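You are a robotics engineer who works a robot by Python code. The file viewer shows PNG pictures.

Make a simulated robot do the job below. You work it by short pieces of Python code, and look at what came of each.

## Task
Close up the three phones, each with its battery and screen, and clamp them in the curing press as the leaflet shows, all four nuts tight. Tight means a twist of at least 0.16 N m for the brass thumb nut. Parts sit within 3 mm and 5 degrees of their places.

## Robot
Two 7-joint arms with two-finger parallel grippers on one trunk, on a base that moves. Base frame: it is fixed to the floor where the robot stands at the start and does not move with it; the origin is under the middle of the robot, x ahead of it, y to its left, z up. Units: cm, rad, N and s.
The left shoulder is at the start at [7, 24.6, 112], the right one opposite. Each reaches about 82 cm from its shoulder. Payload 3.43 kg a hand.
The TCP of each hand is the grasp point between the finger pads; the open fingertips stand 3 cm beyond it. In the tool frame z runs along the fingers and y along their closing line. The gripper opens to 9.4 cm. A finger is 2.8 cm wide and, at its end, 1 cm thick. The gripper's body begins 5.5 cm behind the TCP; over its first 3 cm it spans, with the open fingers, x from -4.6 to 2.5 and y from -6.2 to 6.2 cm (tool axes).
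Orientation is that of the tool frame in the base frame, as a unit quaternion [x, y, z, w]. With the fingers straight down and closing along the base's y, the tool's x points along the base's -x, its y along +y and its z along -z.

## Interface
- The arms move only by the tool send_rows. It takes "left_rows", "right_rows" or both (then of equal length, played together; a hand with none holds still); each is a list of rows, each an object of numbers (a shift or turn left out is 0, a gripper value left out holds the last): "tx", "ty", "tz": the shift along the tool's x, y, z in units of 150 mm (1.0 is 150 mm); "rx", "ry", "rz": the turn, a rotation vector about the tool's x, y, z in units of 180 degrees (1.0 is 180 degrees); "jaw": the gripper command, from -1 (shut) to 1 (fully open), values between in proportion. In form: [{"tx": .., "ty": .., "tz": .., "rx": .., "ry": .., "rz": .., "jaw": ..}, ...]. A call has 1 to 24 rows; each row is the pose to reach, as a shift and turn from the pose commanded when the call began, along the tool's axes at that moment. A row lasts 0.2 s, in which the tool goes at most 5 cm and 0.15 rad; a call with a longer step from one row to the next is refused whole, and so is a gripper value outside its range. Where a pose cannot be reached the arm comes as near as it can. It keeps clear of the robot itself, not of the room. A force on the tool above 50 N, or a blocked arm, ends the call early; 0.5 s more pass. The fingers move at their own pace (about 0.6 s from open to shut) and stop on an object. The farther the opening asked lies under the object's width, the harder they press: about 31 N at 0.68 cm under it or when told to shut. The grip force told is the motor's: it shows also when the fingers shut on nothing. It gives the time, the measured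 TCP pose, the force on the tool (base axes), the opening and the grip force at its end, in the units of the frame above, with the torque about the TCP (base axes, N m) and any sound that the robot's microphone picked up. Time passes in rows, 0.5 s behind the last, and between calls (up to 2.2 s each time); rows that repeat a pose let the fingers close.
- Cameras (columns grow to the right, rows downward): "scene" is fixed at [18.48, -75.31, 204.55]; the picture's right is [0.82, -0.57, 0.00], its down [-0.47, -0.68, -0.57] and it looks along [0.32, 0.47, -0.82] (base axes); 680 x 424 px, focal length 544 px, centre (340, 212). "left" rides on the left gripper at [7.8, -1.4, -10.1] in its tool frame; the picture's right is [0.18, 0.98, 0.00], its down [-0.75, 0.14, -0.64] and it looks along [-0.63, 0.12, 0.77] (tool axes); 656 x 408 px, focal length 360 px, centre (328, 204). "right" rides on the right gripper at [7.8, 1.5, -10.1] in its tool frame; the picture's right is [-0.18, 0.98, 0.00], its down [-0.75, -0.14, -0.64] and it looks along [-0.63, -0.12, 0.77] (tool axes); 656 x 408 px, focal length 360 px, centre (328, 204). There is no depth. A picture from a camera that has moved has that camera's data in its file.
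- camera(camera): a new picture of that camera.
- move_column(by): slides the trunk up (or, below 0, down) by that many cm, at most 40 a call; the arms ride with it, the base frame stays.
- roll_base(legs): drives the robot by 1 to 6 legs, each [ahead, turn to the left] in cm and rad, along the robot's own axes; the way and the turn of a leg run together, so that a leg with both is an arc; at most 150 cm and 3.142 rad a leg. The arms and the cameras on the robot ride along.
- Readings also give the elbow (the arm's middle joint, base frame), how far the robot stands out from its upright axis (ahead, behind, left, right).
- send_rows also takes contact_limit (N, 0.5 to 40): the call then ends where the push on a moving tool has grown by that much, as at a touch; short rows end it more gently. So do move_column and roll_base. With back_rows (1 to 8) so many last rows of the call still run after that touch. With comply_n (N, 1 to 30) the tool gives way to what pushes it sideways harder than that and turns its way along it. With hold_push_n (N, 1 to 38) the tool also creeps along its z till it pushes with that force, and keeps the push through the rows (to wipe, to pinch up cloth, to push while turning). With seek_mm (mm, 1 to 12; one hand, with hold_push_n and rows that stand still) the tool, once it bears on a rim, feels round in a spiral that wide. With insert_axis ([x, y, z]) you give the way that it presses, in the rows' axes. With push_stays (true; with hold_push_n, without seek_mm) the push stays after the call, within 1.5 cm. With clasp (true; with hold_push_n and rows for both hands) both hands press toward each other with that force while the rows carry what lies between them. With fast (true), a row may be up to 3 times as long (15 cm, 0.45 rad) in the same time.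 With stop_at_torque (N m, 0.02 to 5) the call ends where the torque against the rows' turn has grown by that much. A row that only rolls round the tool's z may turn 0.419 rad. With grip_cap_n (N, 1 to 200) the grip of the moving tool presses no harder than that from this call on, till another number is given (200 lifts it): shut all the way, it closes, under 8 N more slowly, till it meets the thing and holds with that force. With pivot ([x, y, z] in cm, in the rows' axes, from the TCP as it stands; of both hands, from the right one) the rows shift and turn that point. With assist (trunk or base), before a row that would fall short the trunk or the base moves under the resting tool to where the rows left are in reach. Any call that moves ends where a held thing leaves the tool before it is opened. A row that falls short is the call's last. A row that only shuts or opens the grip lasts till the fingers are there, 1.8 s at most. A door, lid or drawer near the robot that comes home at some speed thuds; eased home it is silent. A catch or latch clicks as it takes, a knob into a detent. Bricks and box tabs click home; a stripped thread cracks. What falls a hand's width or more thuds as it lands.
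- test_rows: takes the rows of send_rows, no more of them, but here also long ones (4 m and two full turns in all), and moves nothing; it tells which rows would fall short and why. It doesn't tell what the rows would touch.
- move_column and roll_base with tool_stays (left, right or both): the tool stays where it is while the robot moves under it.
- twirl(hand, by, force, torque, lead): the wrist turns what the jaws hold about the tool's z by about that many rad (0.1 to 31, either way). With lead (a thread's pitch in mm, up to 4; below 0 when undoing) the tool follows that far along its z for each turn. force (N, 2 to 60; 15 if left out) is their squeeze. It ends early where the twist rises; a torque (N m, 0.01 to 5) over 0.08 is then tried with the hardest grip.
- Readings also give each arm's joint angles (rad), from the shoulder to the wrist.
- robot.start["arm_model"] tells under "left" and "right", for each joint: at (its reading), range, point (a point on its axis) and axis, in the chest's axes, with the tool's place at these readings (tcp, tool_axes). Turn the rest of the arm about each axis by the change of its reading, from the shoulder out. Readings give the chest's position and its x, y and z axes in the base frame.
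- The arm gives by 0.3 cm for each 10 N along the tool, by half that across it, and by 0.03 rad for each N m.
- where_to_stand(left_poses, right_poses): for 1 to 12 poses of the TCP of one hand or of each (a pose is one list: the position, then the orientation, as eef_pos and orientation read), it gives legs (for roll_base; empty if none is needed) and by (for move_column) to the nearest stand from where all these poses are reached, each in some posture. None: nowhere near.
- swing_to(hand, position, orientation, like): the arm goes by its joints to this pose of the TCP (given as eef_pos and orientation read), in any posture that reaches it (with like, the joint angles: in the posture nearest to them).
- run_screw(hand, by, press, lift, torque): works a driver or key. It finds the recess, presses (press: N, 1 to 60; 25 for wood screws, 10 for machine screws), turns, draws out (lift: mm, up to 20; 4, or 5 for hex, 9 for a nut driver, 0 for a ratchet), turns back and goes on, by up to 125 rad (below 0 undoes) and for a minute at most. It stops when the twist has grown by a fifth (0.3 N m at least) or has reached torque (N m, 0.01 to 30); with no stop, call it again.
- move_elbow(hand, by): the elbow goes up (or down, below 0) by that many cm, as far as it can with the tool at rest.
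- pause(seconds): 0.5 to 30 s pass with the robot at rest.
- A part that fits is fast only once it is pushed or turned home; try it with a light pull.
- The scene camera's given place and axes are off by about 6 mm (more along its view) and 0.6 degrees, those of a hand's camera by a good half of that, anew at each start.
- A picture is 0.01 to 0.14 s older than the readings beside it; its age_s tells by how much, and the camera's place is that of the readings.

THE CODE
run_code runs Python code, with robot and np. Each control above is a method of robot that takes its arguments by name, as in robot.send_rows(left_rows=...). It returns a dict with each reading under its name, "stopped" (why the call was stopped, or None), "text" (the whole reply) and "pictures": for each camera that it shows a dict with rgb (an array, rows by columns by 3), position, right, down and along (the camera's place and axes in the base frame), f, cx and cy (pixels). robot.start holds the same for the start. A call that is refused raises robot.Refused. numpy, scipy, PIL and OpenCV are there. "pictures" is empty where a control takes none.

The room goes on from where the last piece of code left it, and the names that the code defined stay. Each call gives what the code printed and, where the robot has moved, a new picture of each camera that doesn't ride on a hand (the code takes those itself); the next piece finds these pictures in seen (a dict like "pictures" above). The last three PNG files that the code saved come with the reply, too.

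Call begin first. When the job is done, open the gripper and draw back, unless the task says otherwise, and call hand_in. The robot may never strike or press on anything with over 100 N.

Request:
begin()

```text
The code runs in /workdir/runs/start0.
time_s: 0.0
left_eef_pos: [50.71, 16.2, 116.78]
left_orientation: [0.0, 1.0, 0.001, 0.0]
left_wrist_force: [-0.8, 0.5, 0.3]
left_moment: [-0.01, -0.01, 0.0]
left_gripper_width: 9.42
left_gripper_force: 0.2
left_joint angles: [2.8, 0.143, 0.389, 1.463, 0.257, -1.695, 0.887]
left_elbow: [19.36, 27.78, 138.23]
right_eef_pos: [34.91, -24.25, 110.96]
right_orientation: [-0.001, 1.0, 0.0, 0.0]
right_wrist_force: [-1.1, 0.3, 1.1]
right_moment: [-0.03, 0.02, -0.02]
right_gripper_width: 9.38
right_gripper_force: 0.1
right_joint angles: [2.96, 1.056, 0.691, 2.229, -0.255, -1.944, 1.527]
right_elbow: [12.24, -48.81, 127.24]
trunk travel left (down, up): [-70.0, 14.0]
robot x, y, heading: [0.11, 0.09, -0.002]
stands out: [56.8, 27.2, 34.3, 56.6]
chest position: [0.06, 0.01, 111.9]
chest axes: [[1.0, 0.0, -0.0001], [0.0, 1.0, 0.0001], [0.0001, -0.0001, 1.0]]
at 0 s; pictures: scene
```

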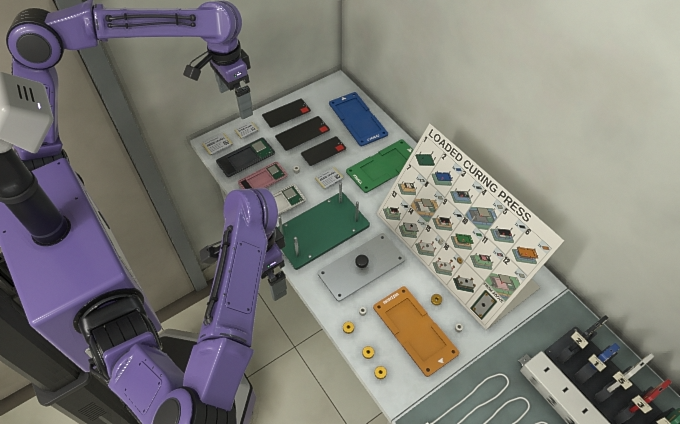

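```python
from PIL import Image
import cv2, json
print({k:v for k,v in robot.start.items() if k not in ('pictures','text')})
def save(p,name,scale=1,crop=None):
    im=Image.fromarray(p['rgb'] if isinstance(p,dict) else p)
    if crop: im=im.crop(crop)
    if scale!=1: im=im.resize((int(im.width*scale),int(im.height*scale)),Image.LANCZOS)
    im.save(name)
r=robot.camera(camera='left'); pl=r['pictures']['left']; save(pl,'l.png',1.5)
print({k:v for k,v in pl.items() if k!='rgb'})
r=robot.camera(camera='right'); pr=r['pictures']['right']; save(pr,'r.png',1.5)
r=robot.camera(camera='scene'); ps=r['pictures']['scene']; save(ps,'s.png',3,(170,50,590,424))
print(r['text'])
```

```text
{'stopped': None, 'time_s': 0.0, 'left_eef_pos': [50.71, 16.2, 116.78], 'left_orientation': [0.0, 1.0, 0.001, 0.0], 'left_wrist_force': [-0.8, 0.5, 0.3], 'left_moment': [-0.01, -0.01, 0.0], 'left_gripper_width': 9.42, 'left_gripper_force': 0.2, 'left_joint angles': [2.8, 0.143, 0.389, 1.463, 0.257, -1.695, 0.887], 'left_elbow': [19.36, 27.78, 138.23], 'right_eef_pos': [34.91, -24.25, 110.96], 'right_orientation': [-0.001, 1.0, 0.0, 0.0], 'right_wrist_force': [-1.1, 0.3, 1.1], 'right_moment': [-0.03, 0.02, -0.02], 'right_gripper_width': 9.38, 'right_gripper_force': 0.1, 'right_joint angles': [2.96, 1.056, 0.691, 2.229, -0.255, -1.944, 1.527], 'right_elbow': [12.24, -48.81, 127.24], 'trunk travel left (down, up)': [-70.0, 14.0], 'robot x, y, heading': [0.11, 0.09, -0.002], 'stands out': [56.8, 27.2, 34.3, 56.6], 'chest position': [0.06, 0.01, 111.9], 'chest axes': [[1.0, 0.0, -0.0001], [0.0, 1.0, 0.0001], [0.0001, -0.0001, 1.0]], 'arm_model': {'left': {'at': [2.79898, 0.14347, 0.38973, 1.46206, 0.25709, -1.69541, 0.88698], 'range': [[-1.15192, 2.96706], [-0.40143, 2.56563], [-2.56563, 2.56563], [0.03491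, 2.51327], [-2.86234, 2.86234], [-2.86234, 2.86234], [-3.00197, 3.00197]], 'point': [[6.99, 17.72, 0.01], [6.99, 24.64, 0.01], [9.87, 25.88, 8.1], [19.25, 27.66, 26.23], [29.79, 24.37, 27.38], [50.72, 16.22, 23.82], [50.73, 16.22, 18.32]], 'axis': [[0.0, -1.0, 0.0001], [-0.9419, 0.0, 0.3358], [-0.3324, -0.143, -0.9322], [0.3135, 0.9155, -0.2522], [-0.9203, 0.3584, 0.1567], [-0.6714, -0.5471, 0.4999], [-0.0003, -0.0002, 1.0]], 'slides': [False, False, False, False, False, False, False], 'tcp': [50.73, 16.22, 4.82], 'tool_axes': [[-1.0, -0.0001, -0.0003], [-0.0001, 1.0, 0.0002], [0.0003, 0.0002, -1.0]]}, 'right': {'at': [2.96008, 1.05505, 0.69098, 2.22844, -0.25447, -1.94412, 1.52681], 'range': [[-1.15192, 2.96706], [-0.40143, 2.56563], [-2.56563, 2.56563], [0.03491, 2.51327], [-2.86234, 2.86234], [-2.86234, 2.86234], [-3.00197, 3.00197]], 'point': [[6.99, -17.7, 0.01], [6.99, -24.62, 0.01], [7.76, -32.18, 4.22], [12.11, -48.87, 15.26], [20.56, -41.99, 17.4], [34.76, -24.24, 17.97], [34.77, -24.24, 12.47]], 'axis': [[0.0, -1.0, 0.0001], [0.9836, 0.0, -0.1804], [0.089, -0.8699, 0.4851], [-0.5059, 0.3801, 0.7743], [0.6246, 0.7805, 0.025], [0.8661, -0.0363, -0.4986], [0.0019, 0.0007, -1.0]], 'slides': [False, False, False, False, False, False, False], 'tcp': [34.8, -24.23, -1.03], 'tool_axes': [[-1.0, -0.0016, -0.0019], [-0.0016, 1.0, 0.0007], [0.0019, 0.0007, -1.0]]}}}
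{'position': array([ 43.04,  14.71, 126.91]), 'right': array([-1.819e-01,  9.833e-01,  3.000e-04]), 'down': array([0.7535, 0.1391, 0.6425]), 'along': array([ 0.6317,  0.1171, -0.7663]), 'f': 359.6, 'cx': 328.0, 'cy': 204.0, 'age_s': 0.034}
taken
at 0 s; pictures: l.png, r.png, s.png
```

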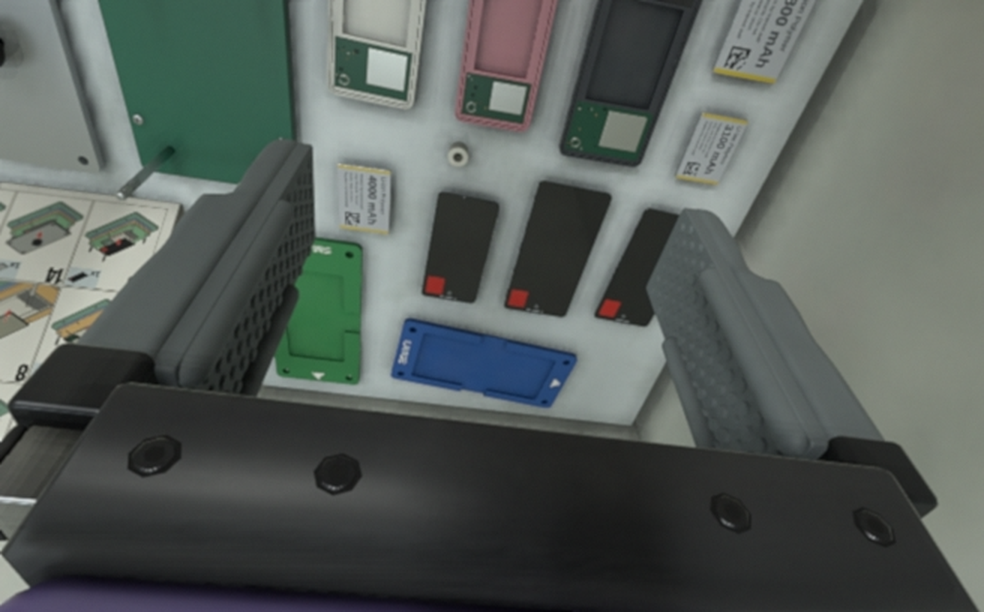

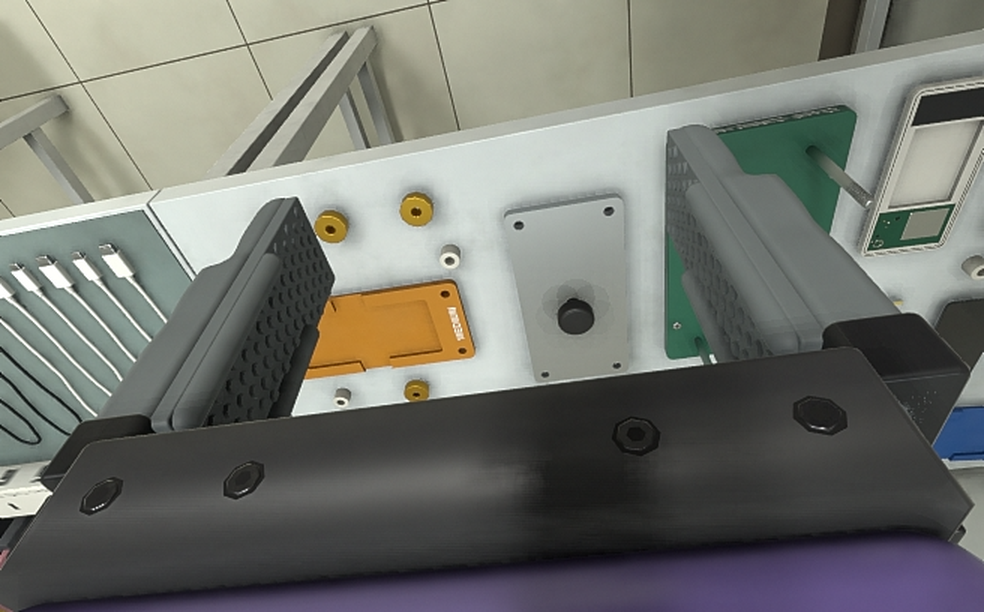

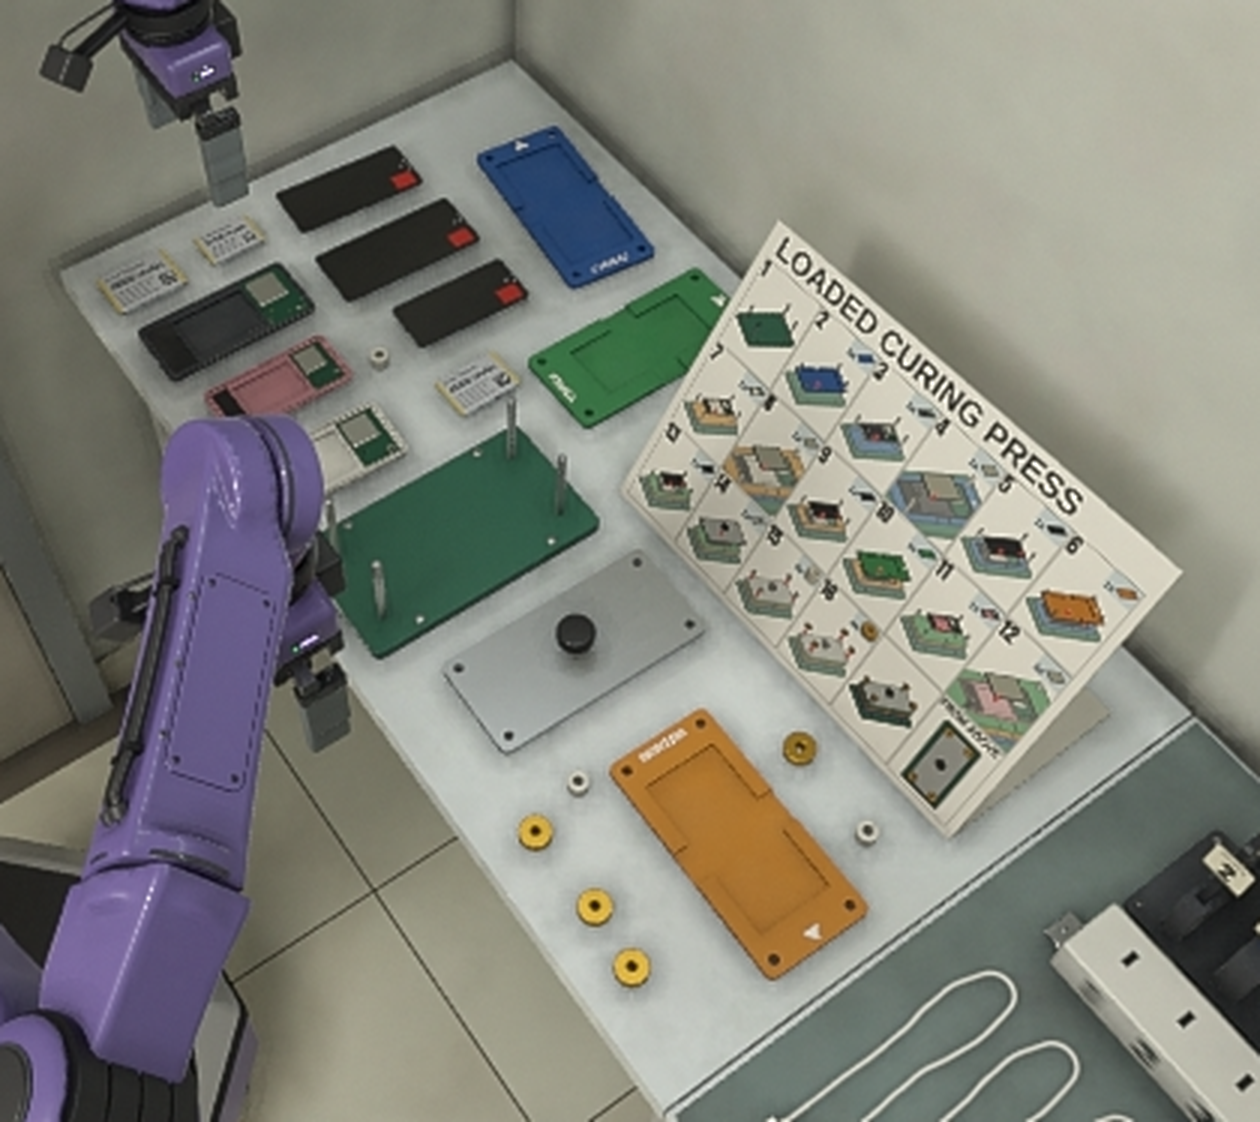

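```python
from scipy.spatial.transform import Rotation as R, Slerp
np.set_printoptions(precision=3,suppress=True,linewidth=150)
def ray(p,u,v):
    d=np.array(p['along'])+(u-p['cx'])/p['f']*np.array(p['right'])+(v-p['cy'])/p['f']*np.array(p['down'])
    return np.array(p['position'],float),d/np.linalg.norm(d)
def onz(p,u,v,z):
    o,d=ray(p,u,v); return o+d*(z-o[2])/d[2]
def proj(p,X):
    d=np.array(X,float)-np.array(p['position']); z=d@np.array(p['along'])
    return np.stack([p['cx']+p['f']*(d@np.array(p['right']))/z,p['cy']+p['f']*(d@np.array(p['down']))/z],-1)
def tri(obs):
    A=np.zeros((3,3));b=np.zeros(3)
    for p,u,v in obs:
        o,d=ray(p,u,v);M=np.eye(3)-np.outer(d,d);A+=M;b+=M@o
    X=np.linalg.solve(A,b)
    return X,[np.round(proj(p,X)-[u,v],1).tolist() for p,u,v in obs]
print(tri([(pl,457/1.5,154/1.5),(ps,170+379/3,50+355/3),(pr,977/1.5,266/1.5)]))
print(tri([(pr,416/1.5,210/1.5),(ps,170+535/3,50+831/3)]))
print(tri([(pr,518/1.5,226/1.5),(ps,170+509/3,50+736/3)]))
print(tri([(pl,435/1.5,286/1.5),(ps,170+509/3,50+293/3)]))
print(tri([(pl,555/1.5,383/1.5),(ps,170+520/3,50+145/3)]))
for n,(u,v) in dict(lbl=(622,488),lbr=(948,837),tabNL=(55,265),tabFL=(513,60),tabNR=(665,1112),tabFR=(1192,716)).items():
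    print(n,onz(ps,170+u/3,50+v/3,85))
```

```text
(array([64.622, 15.758, 80.633]), [[2.1, 4.0], [-3.0, 2.2], [-4.1, 4.5]])
(array([ 49.593, -33.321,  80.087]), [[2.1, 3.1], [-0.9, 1.8]])
(array([ 52.984, -24.905,  79.499]), [[1.7, 2.0], [-0.4, 1.3]])
(array([80.535, 15.344, 80.163]), [[0.5, 3.1], [-0.8, 1.6]])
(array([94.2  , 32.787, 79.407]), [[0.9, 2.2], [-0.2, 1.4]])
lbl [ 73.85  -12.549  85.   ]
lbr [ 74.901 -53.329  85.   ]
tabNL [43.901 40.583 85.   ]
tabFL [98.15  39.739 85.   ]
tabNR [ 44.254 -57.141  85.   ]
tabFR [ 98.454 -56.902  85.   ]
at 0 s; pictures: none, as the robot has not moved
```

```python
TZ=79
bl=onz(ps,170+622/3,50+488/3,TZ); br=onz(ps,170+948/3,50+837/3,TZ)
def ony(p,u,v,y):
    o,d=ray(p,u,v); return o+d*(y-o[1])/d[1]
tl=ony(ps,170+780/3,50+220/3,bl[1]); tr=ony(ps,170+1182/3,50+572/3,br[1])
print(bl,br,tl,tr)
S=dict(robot.start)
def upd(r):
    for k,v in r.items():
        if k not in('pictures',): S[k]=v
    return r
def pose(h):
    return np.array(S[h+'_eef_pos'],float),R.from_quat(S[h+'_orientation'])
def st(h,r=None):
    print(h,'pos',S[h+'_eef_pos'],'q',S[h+'_orientation'],'F',S[h+'_wrist_force'],'M',S[h+'_moment'],'w',S[h+'_gripper_width'],'gf',S[h+'_gripper_force'],'stop',S.get('stopped'))
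def down(yaw=0,tilt=0):
    # yaw deg about base z from the standard down pose
    return R.from_euler('z',yaw,degrees=True)*R.from_quat([0,1,0,0])*R.from_euler('y',tilt,degrees=True)
def mkrow(p0,R0,p,Rt,jaw=None):
    t=R0.inv().apply(np.array(p)-p0)/15; rv=(R0.inv()*Rt).as_rotvec()/np.pi
    d=dict(tx=float(t[0]),ty=float(t[1]),tz=float(t[2]),rx=float(rv[0]),ry=float(rv[1]),rz=float(rv[2]))
    if jaw is not None: d['jaw']=float(jaw)
    return d
def W(w): return float(np.clip(w/9.4*2-1,-1,1))
def plan(h,p,Rt=None,step=3.0,rstep=0.12,jaw=None,hold=0):
    p0,R0=pose(h); Rt=R0 if Rt is None else Rt; p=np.array(p,float)
    ang=(R0.inv()*Rt).magnitude()
    n=max(1,int(np.ceil(max(np.linalg.norm(p-p0)/step,ang/rstep))))
    sl=Slerp([0,1],R.concatenate([R0,Rt]))
    rows=[mkrow(p0,R0,p0+(p-p0)*i/n,sl(i/n),jaw) for i in range(1,n+1)]
    return rows+[rows[-1]]*hold
def go(h,p,Rt=None,step=3.0,rstep=0.12,jaw=None,hold=0,verbose=True,**kw):
    if Rt is None: Rt=pose(h)[1]
    for it in range(8):
        rows=plan(h,p,Rt,step,rstep,jaw,hold)
        r=upd(robot.send_rows(**{h+'_rows':rows[:24]},**kw))
        if r['stopped'] or len(rows)<=24: break
    if verbose: st(h)
    return r
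def test(h,p,Rt):
    rows=plan(h,p,Rt,step=10,rstep=0.4)
    print(robot.test_rows(**{h+'_rows':rows[:24]})['text'])
def cam(c):
    return robot.camera(camera=c)['pictures'][c]
CAMP={'left':np.array([7.8,-1.4,-10.1]),'right':np.array([7.8,1.5,-10.1])}
print(robot.test_rows(right_rows=plan('right',[55,-30,110],down(0,20)))['text'])
print(down(0,20).as_matrix())
r=robot.send_rows(right_rows=[dict(tx=0)]); print(r['text']); print(r.keys())
```

```text
[76.629 -9.399 79.   ] [ 77.733 -52.226  79.   ] [ 91.064  -9.399 106.127] [ 91.553 -52.226 107.242]
every row is in reach
[[-0.94   0.    -0.342]
 [ 0.     1.     0.   ]
 [ 0.342  0.    -0.94 ]]
time_s: 0.3
left_eef_pos: [50.71, 16.21, 116.78]
left_orientation: [0.0, 1.0, 0.001, 0.0]
left_wrist_force: [-0.2, -0.4, 0.1]
left_mean force: [0.01, 0.02, 0.09]
left_moment: [0.02, 0.0, 0.0]
left_gripper_width: 9.42
left_gripper_force: 0.1
left_joint angles: [2.8, 0.143, 0.389, 1.463, 0.257, -1.696, 0.887]
left_elbow: [19.42, 27.59, 138.38]
right_eef_pos: [34.92, -24.25, 110.96]
right_orientation: [-0.001, 1.0, 0.0, 0.0]
right_wrist_force: [-0.2, -0.4, -0.3]
right_mean force: [-0.08, -0.1, 0.01]
right_moment: [0.03, 0.01, 0.0]
right_gripper_width: 9.38
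right_gripper_force: 0.0
right_joint angles: [2.96, 1.054, 0.691, 2.229, -0.255, -1.944, 1.527]
right_elbow: [12.16, -48.81, 127.26]
right joints allow a turn about the tool's z of: [1.396, -5.411]
trunk travel left (down, up): [-70.0, 14.0]
robot x, y, heading: [0.11, 0.09, -0.002]
stands out: [56.8, 27.2, 34.3, 56.6]
chest position: [0.06, 0.01, 111.9]
chest axes: [[1.0, 0.0, -0.0001], [0.0, 1.0, 0.0001], [0.0001, -0.0001, 1.0]]
dict_keys(['stopped', 'text', 'time_s', 'left_eef_pos', 'left_orientation', 'left_wrist_force', 'left_mean force', 'left_moment', 'left_gripper_width', 'left_gripper_force', 'left_joint angles', 'left_elbow', 'right_eef_pos', 'right_orientation', 'right_wrist_force', 'right_mean force', 'right_moment', 'right_gripper_width', 'right_gripper_force', 'right_joint angles', 'right_elbow', "right joints allow a turn about the tool's z of", 'trunk travel left (down, up)', 'robot x, y, heading', 'stands out', 'chest position', 'chest axes', 'pictures'])
at 0 s; pictures: scene
```

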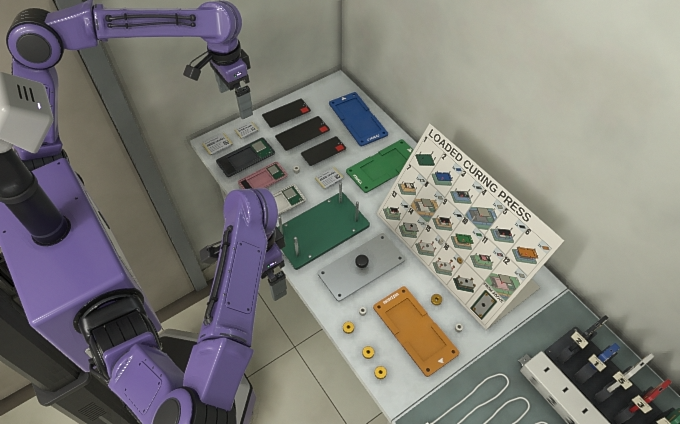

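```python
def lookpose(h,target,dist,Rt,row=115,col=328):
    # TCP position so that target appears at (col,row) at distance dist
    s=1 if h=='left' else -1
    right=np.array([0.18*s,0.98,0]);dn=np.array([-0.75,0.14*s,-0.64]);al=np.array([-0.63,0.12*s,0.77])
    d=al+(col-328)/360*right+(row-204)/360*dn; d/=np.linalg.norm(d)
    return np.array(target,float)-Rt.apply(CAMP[h]+d*dist)
Rt=down(0,-40)
p=lookpose('right',[84,-31,93],36,Rt); print(p)
test('right',p,Rt)
go('right',p,Rt)
a=cam('right'); save(a['rgb'][::-1,::-1],'r.png',2)
```

```text
[ 63.797 -29.523 105.102]
every row is in reach
right pos [63.66, -29.54, 105.45] q [0.001, 0.941, 0.0, 0.34] F [-0.2, 0.8, 0.3] M [-0.02, -0.01, -0.01] w 9.38 gf 0.1 stop None
at 3 s; pictures: scene, r.png
```

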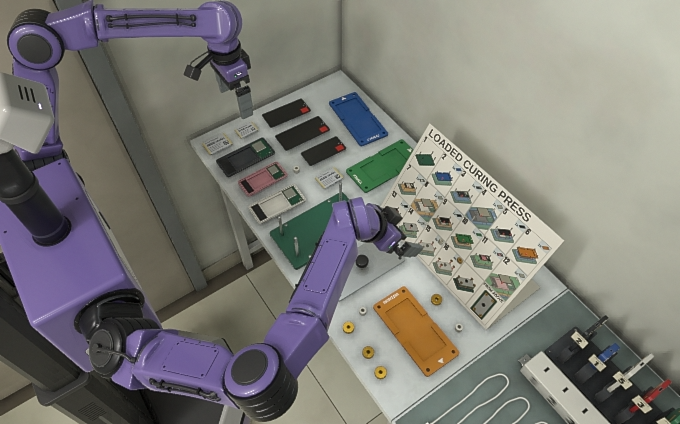

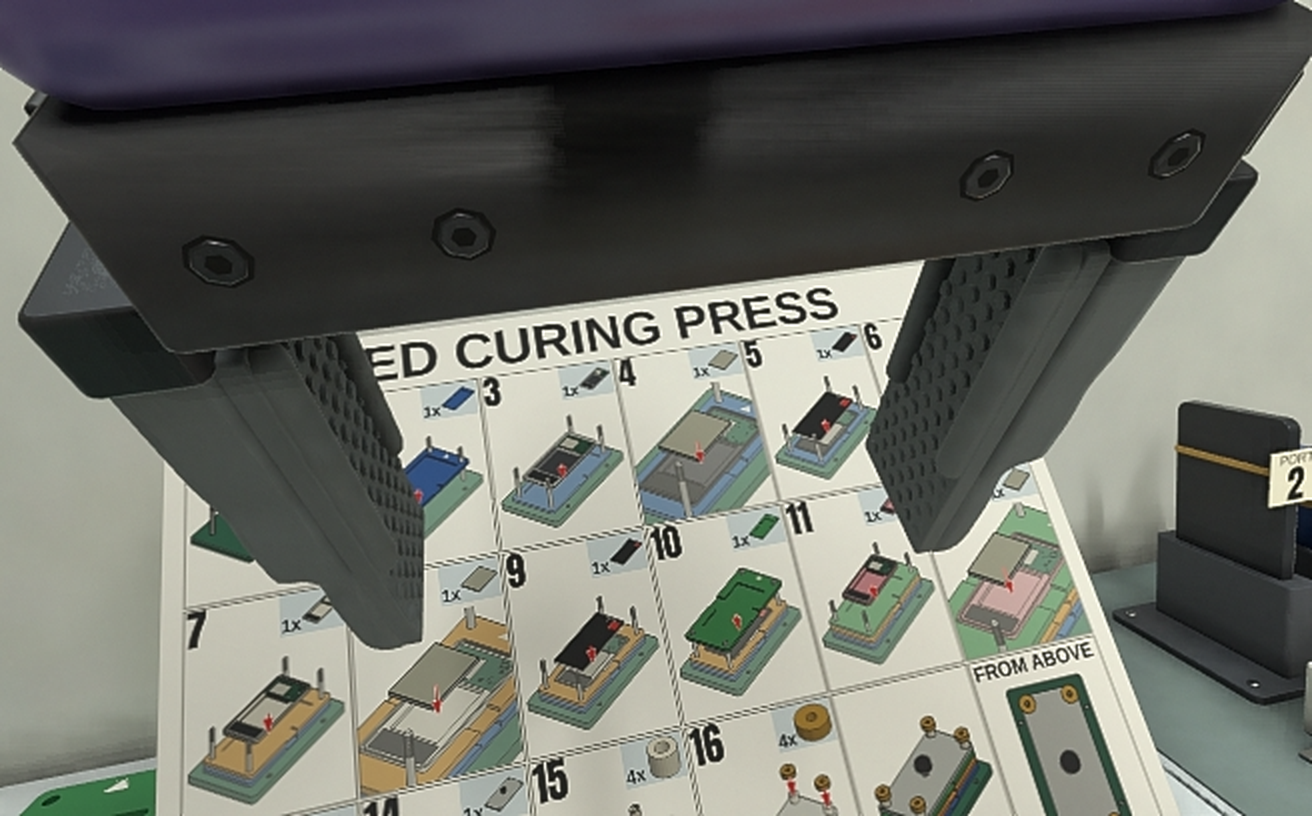

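```python
def warp(p,O,ex,ey,w,h,s):
    # plane image: O top-left, ex right, ey down, w,h cm, s px/cm
    jj,ii=np.meshgrid(np.arange(int(w*s)),np.arange(int(h*s)))
    X=np.array(O,float)+jj[...,None]/s*np.array(ex)+ii[...,None]/s*np.array(ey)
    uv=proj(p,X).astype(np.float32)
    return cv2.remap(p['rgb'],uv[...,0],uv[...,1],cv2.INTER_CUBIC)
Lo=np.array([91.2,-9.4,106.5]);Lx=np.array([0,-1,0.]);Ly=np.array([77-91.2,0,79-106.5]);LH=np.linalg.norm(Ly);Ly/=LH
LP={}
def leaf(a,b,dist=23):
    T=Lo+a*Lx+b*Ly
    Rt=down(0,-38)
    p=lookpose('right',T,dist,Rt,row=110)
    go('right',p,Rt); im=cam('right'); LP[(a,b)]=im
    return warp(im,T-9*Lx-7*Ly,Lx,Ly,18,14,45)
ims=[leaf(a,8) for a in (8,21.5,35)]
for i,im in enumerate(ims): save(im,f'lf{i}.png',1.3)
```

```text
right pos [79.48, -17.05, 106.55] q [0.001, 0.944, 0.0, 0.329] F [0.1, 1.0, -0.2] M [0.01, 0.01, 0.05] w 9.38 gf 0.1 stop None
right pos [79.66, -30.39, 106.7] q [-0.001, 0.946, -0.001, 0.324] F [0.3, -0.3, -0.2] M [0.02, 0.02, -0.01] w 9.38 gf 0.1 stop None
right pos [79.46, -36.82, 106.72] q [-0.002, 0.946, 0.001, 0.325] F [0.4, -0.9, 0.2] M [0.0, 0.03, -0.02] w 9.38 gf 0.1 stop None
at 8 s; pictures: scene, lf0.png, lf1.png, lf2.png
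```

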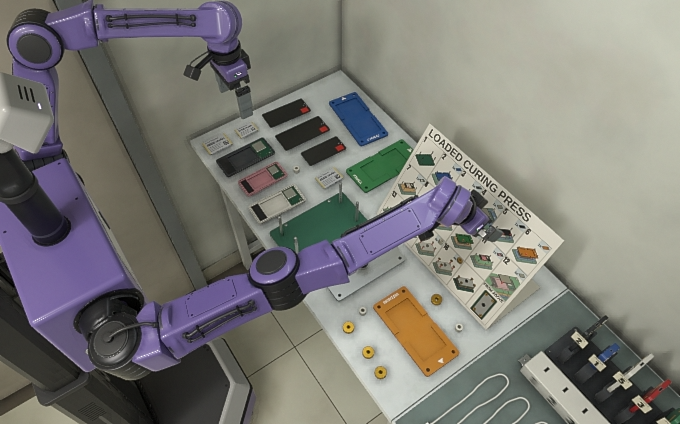

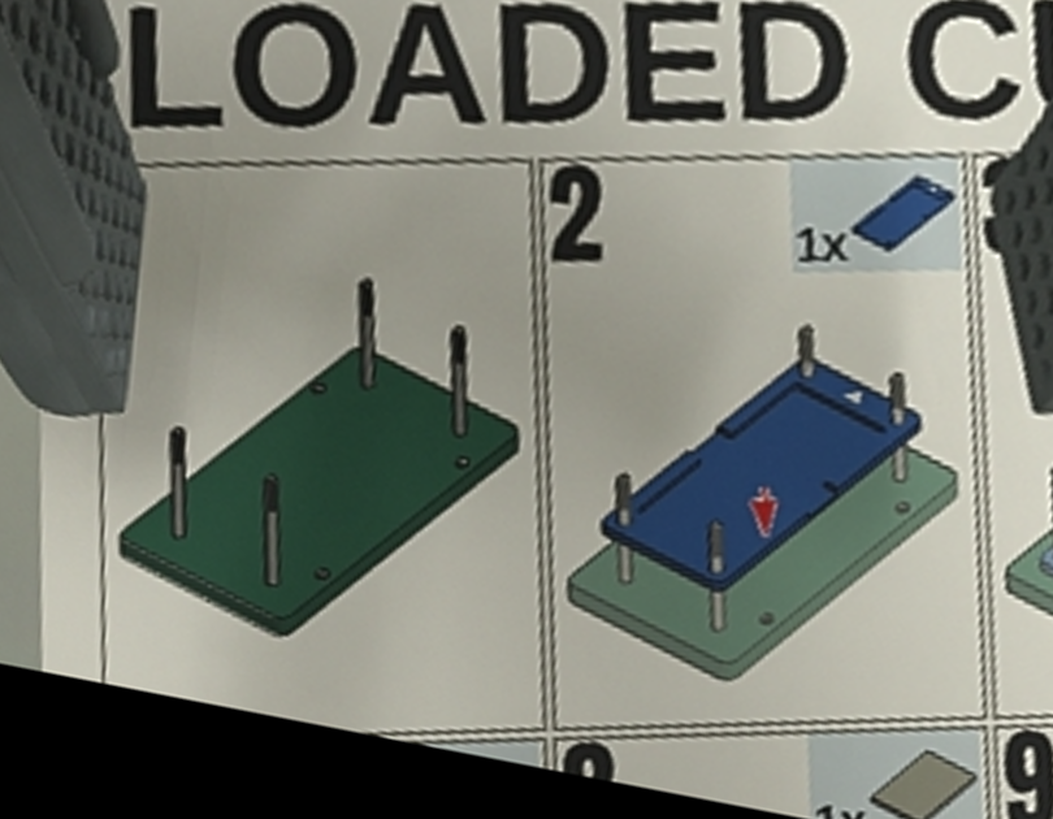

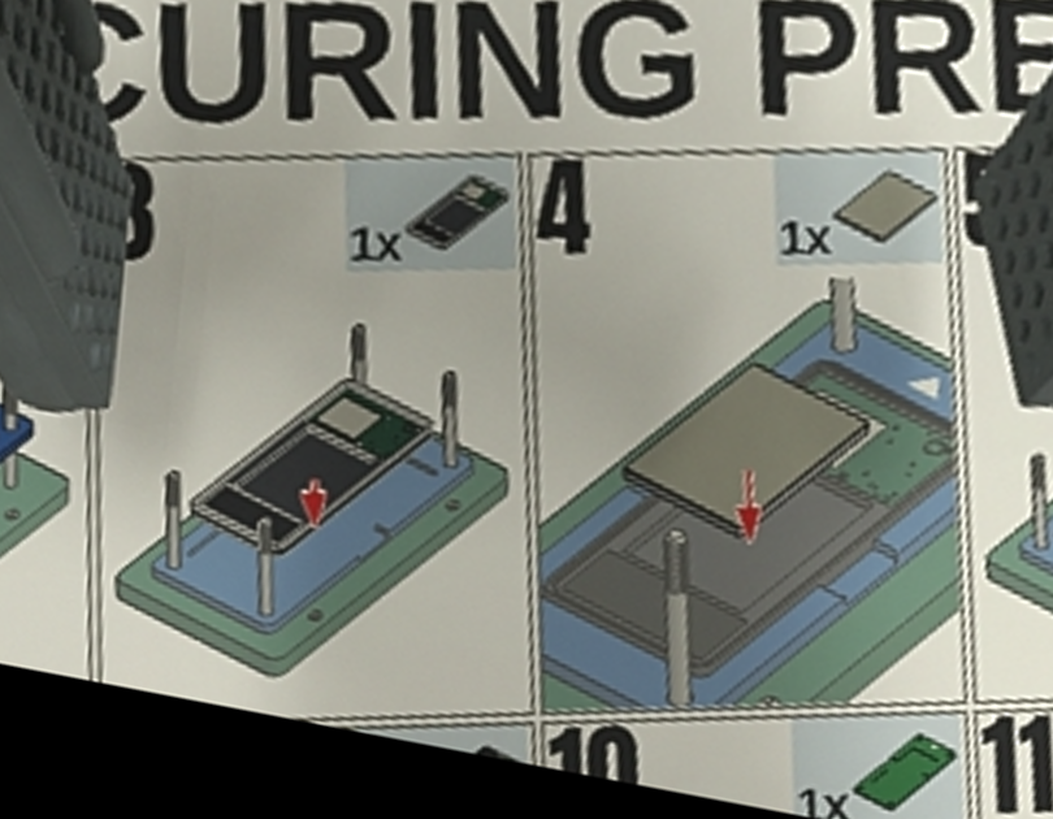

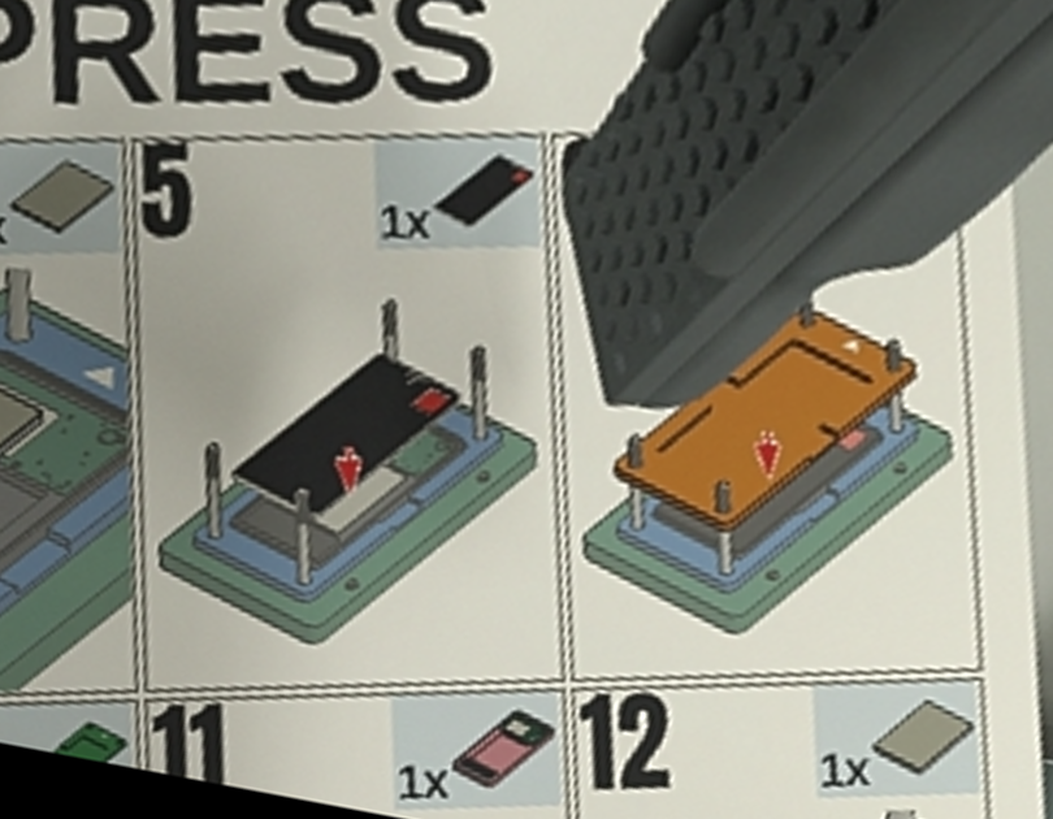

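```python
def go(h,p,Rt=None,step=3.0,rstep=0.12,jaw=None,hold=0,verbose=True,**kw):
    if Rt is None: Rt=pose(h)[1]
    for it in range(8):
        rows=plan(h,p,Rt,step,rstep,jaw,hold)
        r=upd(robot.send_rows(**{h+'_rows':rows[:24]},**kw))
        if r['stopped'] or len(rows)<=24: break
    if verbose: st(h)
    e=np.linalg.norm(pose(h)[0]-np.array(p))
    if e>0.7 and not r['stopped']: print('!!! SHORT',round(e,2),r['text'][:400])
    return r
ims=[leaf(a,17.5) for a in (35,21.5,8)]
for i,im in enumerate(ims[::-1]): save(im,f'lf{i}.png',1.3)
```

```text
right pos [74.98, -44.05, 98.19] q [0.001, 0.945, 0.0, 0.327] F [-0.3, -0.2, 0.3] M [0.01, 0.01, -0.01] w 9.38 gf 0.1 stop None
right pos [75.26, -30.56, 98.24] q [0.0, 0.945, -0.001, 0.326] F [0.5, 0.2, -0.8] M [0.0, -0.02, -0.01] w 9.38 gf 0.0 stop None
right pos [75.05, -17.01, 98.27] q [0.0, 0.945, -0.001, 0.326] F [-0.5, 0.5, 0.4] M [-0.01, -0.01, 0.02] w 9.38 gf 0.0 stop None
at 12 s; pictures: scene, lf0.png, lf1.png, lf2.png
```

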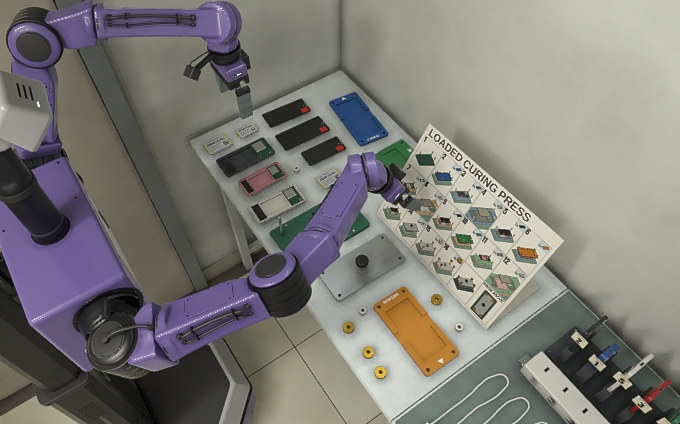

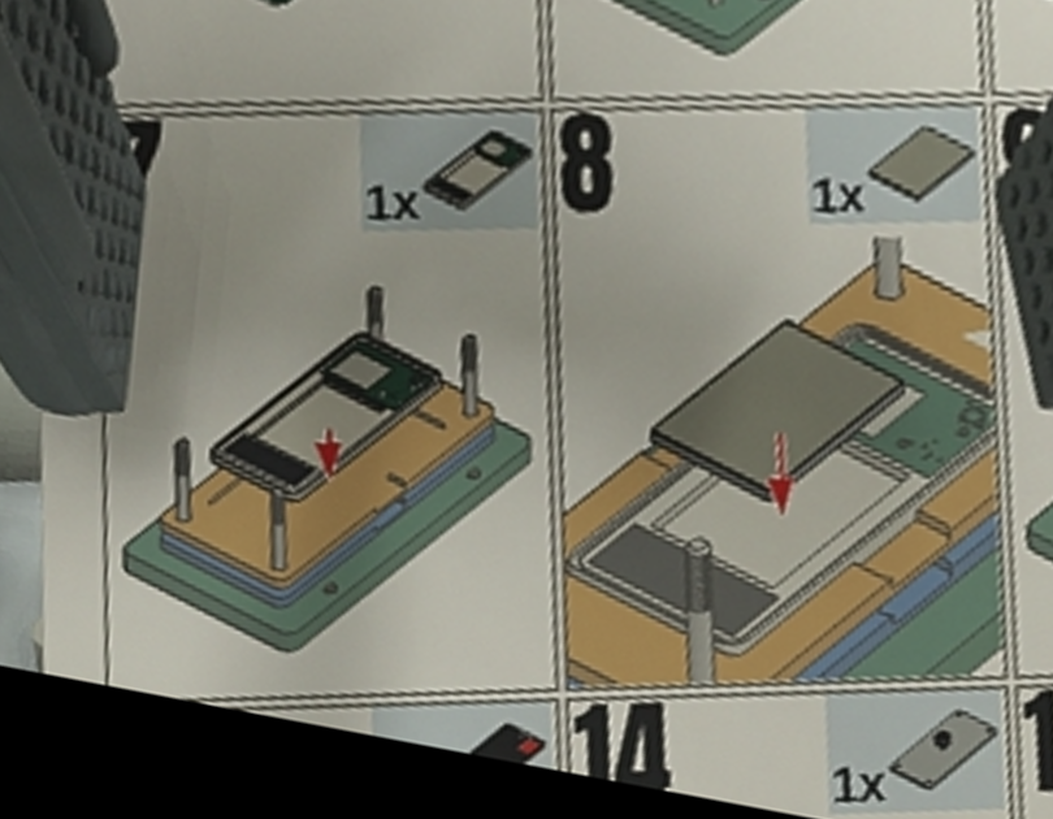

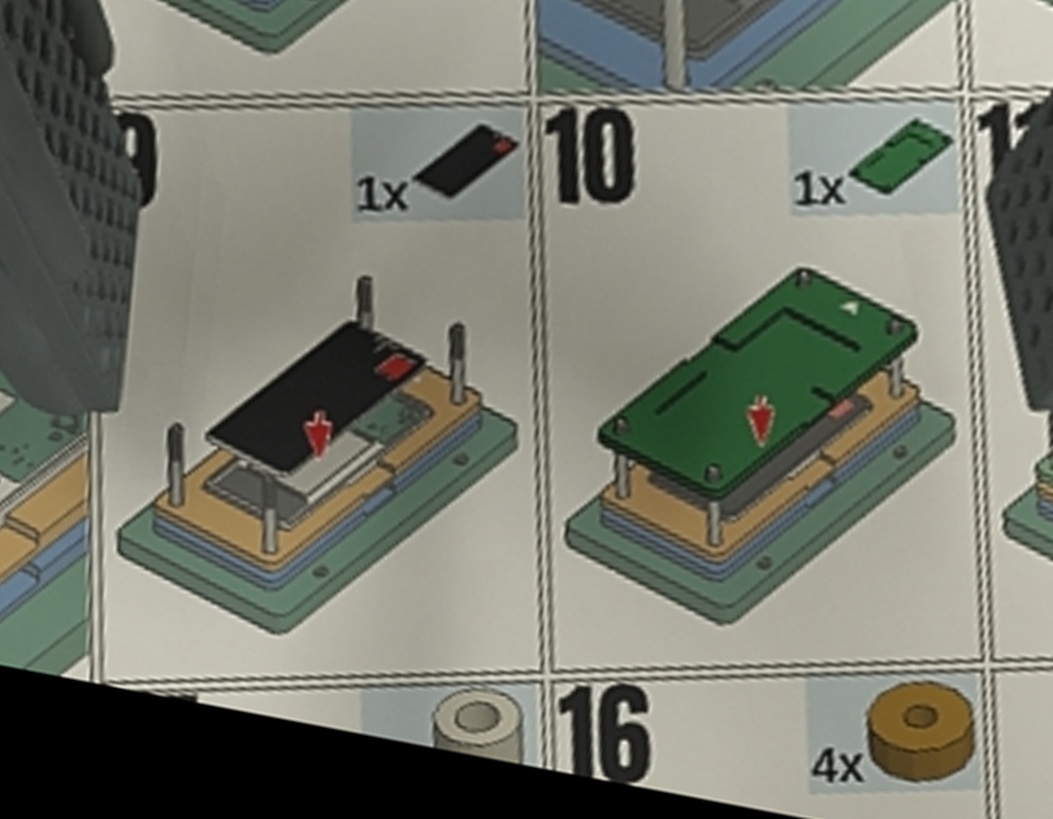

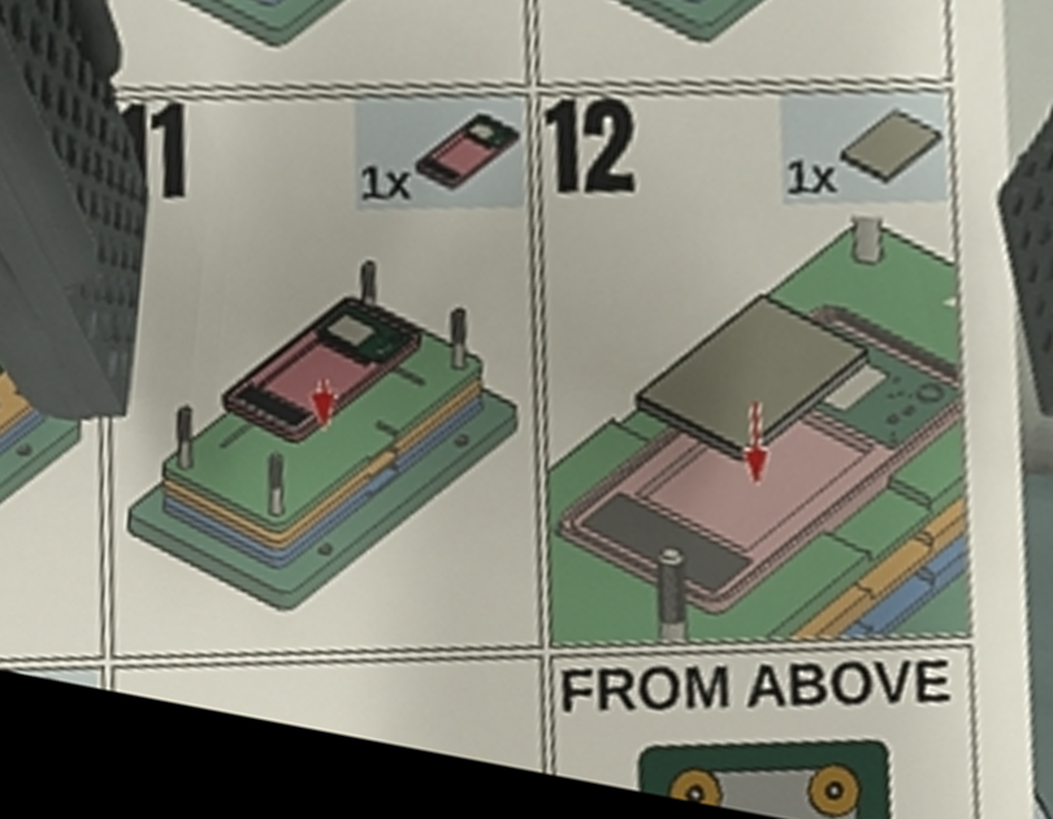

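```python
def leaf(a,b,dist=23,tilt=-38):
    T=Lo+a*Lx+b*Ly
    Rt=down(0,tilt)
    p=lookpose('right',T,dist,Rt,row=110)
    go('right',p,Rt); im=cam('right'); LP[(a,b)]=im
    return warp(im,T-9*Lx-7*Ly,Lx,Ly,18,14,45)
ims=[leaf(a,26.5,24,-28) for a in (8,21.5,35)]
for i,im in enumerate(ims): save(im,f'lf{i}.png',1.3)
```

```text
right pos [71.63, -16.87, 92.13] q [0.001, 0.97, 0.002, 0.242] F [0.2, 1.1, -0.3] M [-0.03, -0.02, -0.01] w 9.38 gf 0.1 stop None
right pos [71.92, -30.74, 92.21] q [0.0, 0.971, -0.002, 0.239] F [0.4, 0.1, 0.2] M [-0.01, 0.04, -0.02] w 9.38 gf 0.1 stop None
right pos [71.21, -43.56, 91.8] q [0.0, 0.97, 0.002, 0.241] F [-1.0, -0.2, -0.7] M [0.0, -0.01, -0.03] w 9.38 gf 0.0 stop None
at 17 s; pictures: scene, lf0.png, lf1.png, lf2.png
```

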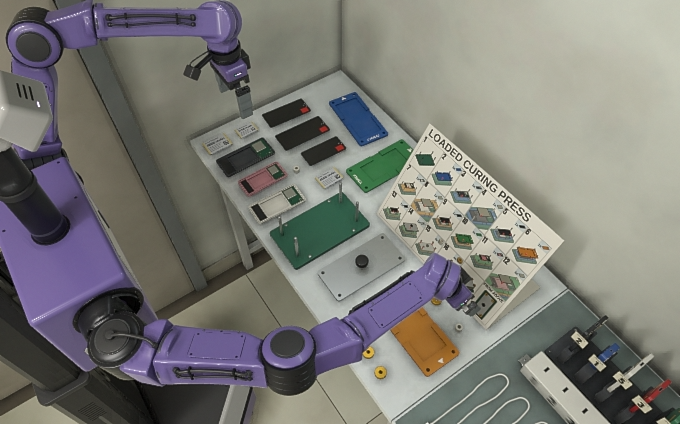

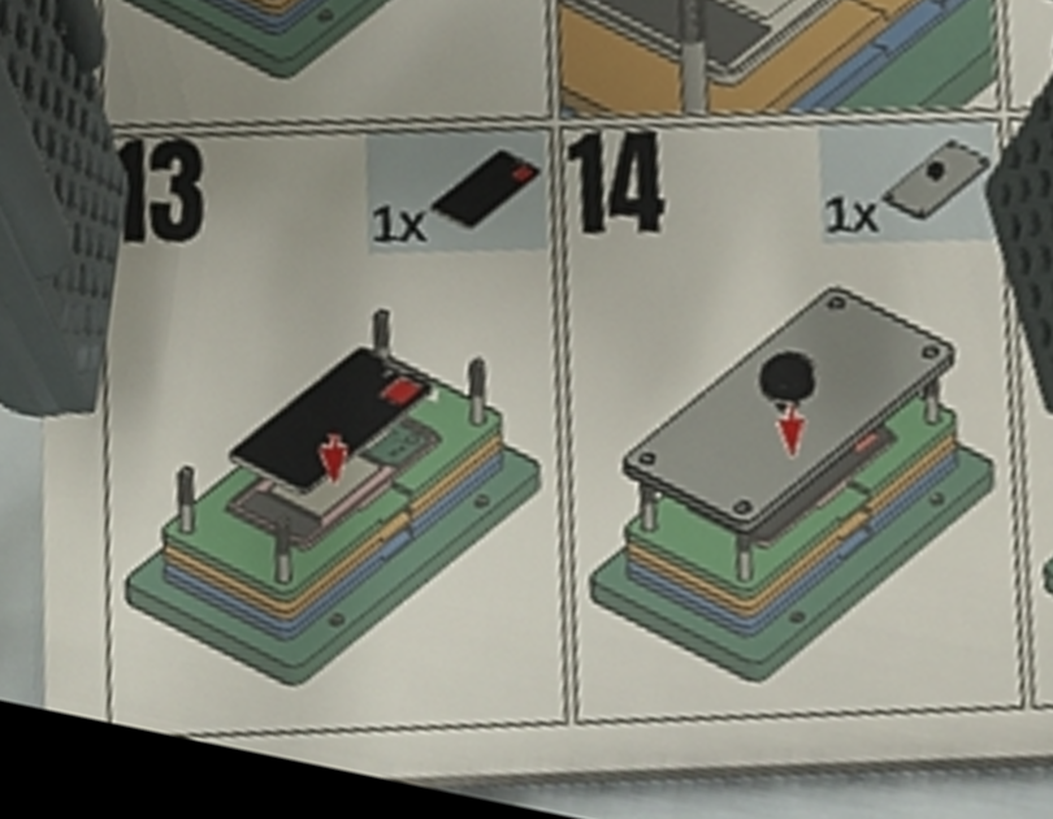

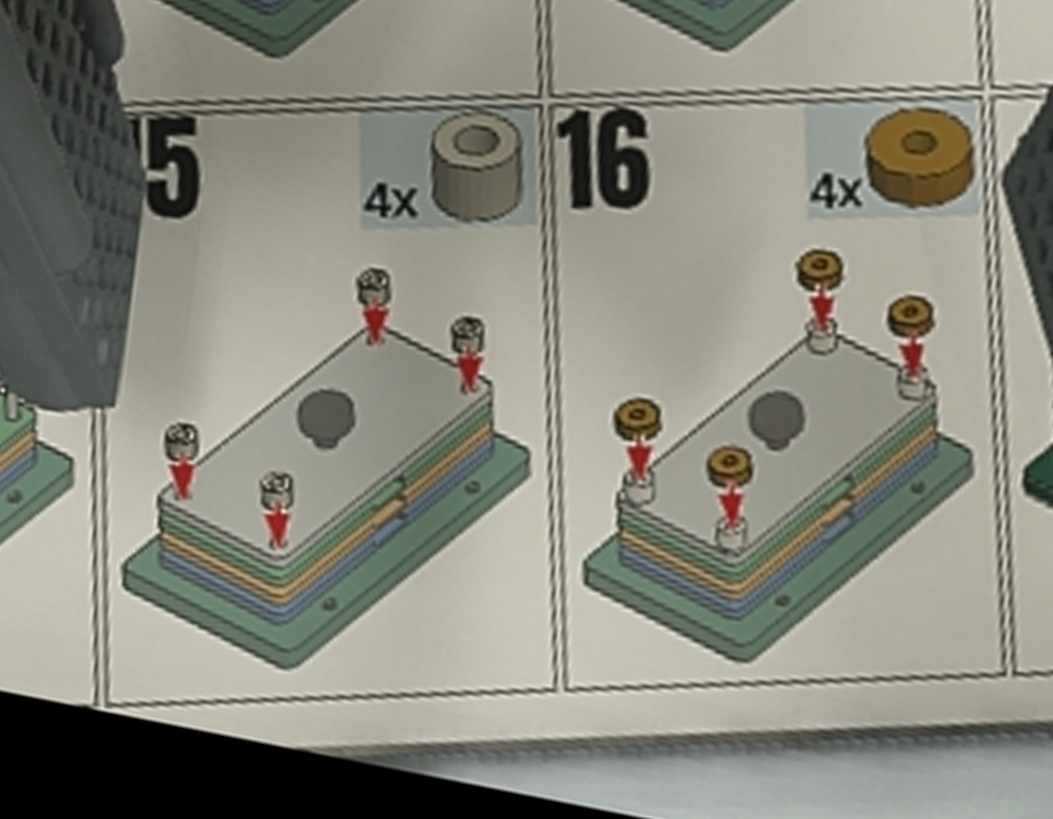

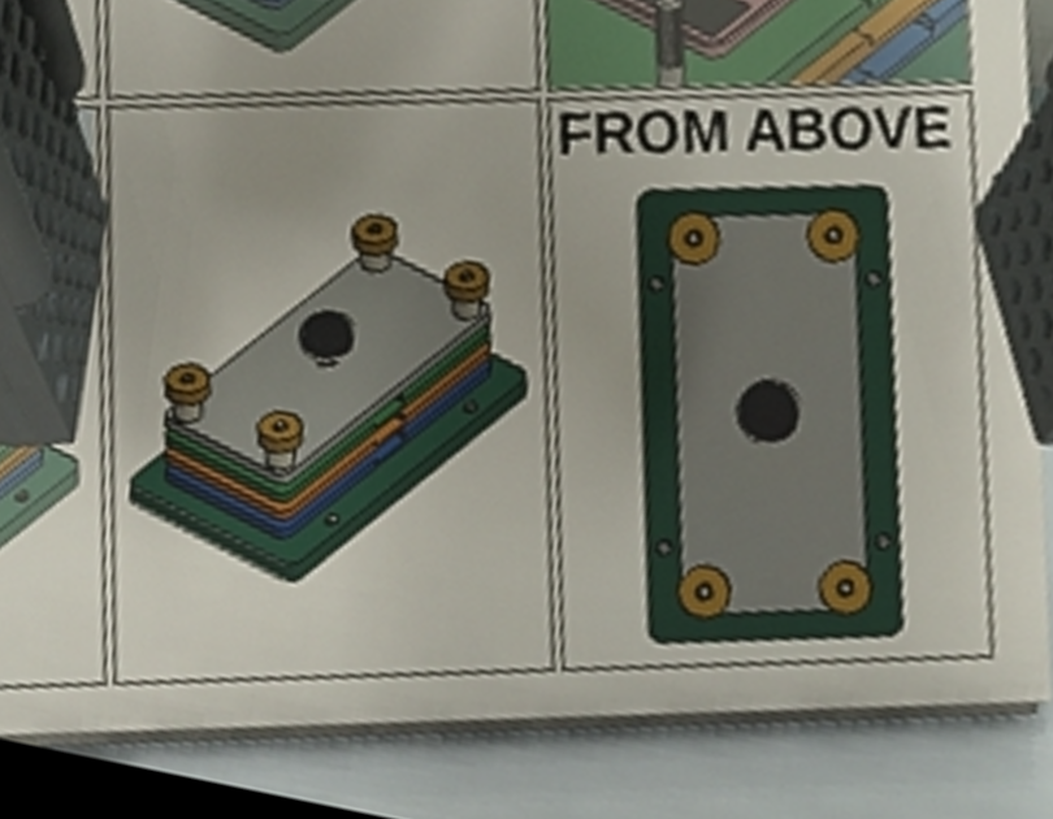

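```python
go('right',[60,-40,104],down(0,0))
from PIL import ImageDraw
def ortho(p,x0,x1,y0,y1,z,s=20,grid=5):
    # up = +x, left = +y
    im=warp(p,[x1,y1,z],[0,-1,0],[-1,0,0],y1-y0,x1-x0,s)
    I=Image.fromarray(im);d=ImageDraw.Draw(I,'RGBA')
    if grid:
        for x in np.arange(np.ceil(x0/grid)*grid,x1,grid):
            d.line([(0,(x1-x)*s),(I.width,(x1-x)*s)],fill=(255,0,0,70));d.text((2,(x1-x)*s),f'{x:g}',fill=(255,0,0,255))
        for y in np.arange(np.ceil(y0/grid)*grid,y1,grid):
            d.line([((y1-y)*s,0),((y1-y)*s,I.height)],fill=(255,0,0,70));d.text(((y1-y)*s+2,2),f'{y:g}',fill=(255,0,0,255))
    return np.array(I)
go('right',[40,-45,110],down(0,0))
ps=cam('scene')
save(ortho(ps,40,105,-60,50,79.5,13),'o.png')
go('left',[62,10,118],down(0,5))
pl=cam('left'); save(pl['rgb'][::-1,::-1],'l.png',2)
```

```text
right pos [59.95, -40.44, 104.09] q [-0.001, 1.0, 0.002, 0.004] F [-0.7, -0.4, -0.4] M [0.0, -0.03, 0.03] w 9.38 gf 0.2 stop None
right pos [40.36, -44.9, 109.96] q [-0.001, 1.0, -0.002, 0.001] F [0.9, -0.2, 0.0] M [-0.01, -0.02, -0.01] w 9.38 gf 0.1 stop None
left pos [61.27, 10.47, 117.8] q [0.0, 0.999, -0.001, -0.041] F [-0.4, -0.3, -0.4] M [0.01, 0.0, 0.0] w 9.42 gf 0.0 stop None
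!!! SHORT 0.89 time_s: 22.6
left_eef_pos: [61.27, 10.47, 117.8]
left_orientation: [0.0, 0.999, -0.001, -0.041]
left_wrist_force: [-0.4, -0.3, -0.4]
left_moment: [0.01, 0.0, 0.0]
left_gripper_width: 9.42
left_gripper_force: 0.0
left_joint angles: [2.087, -0.183, 0.44, 0.199, 0.768, -2.581, 1.337]
left_elbow: [32.92, 18.27, 123.54]
left hand out of reach, approached as far as the arm can: row 5 (row 5: the arm is
at 23 s; pictures: scene, o.png, l.png
```

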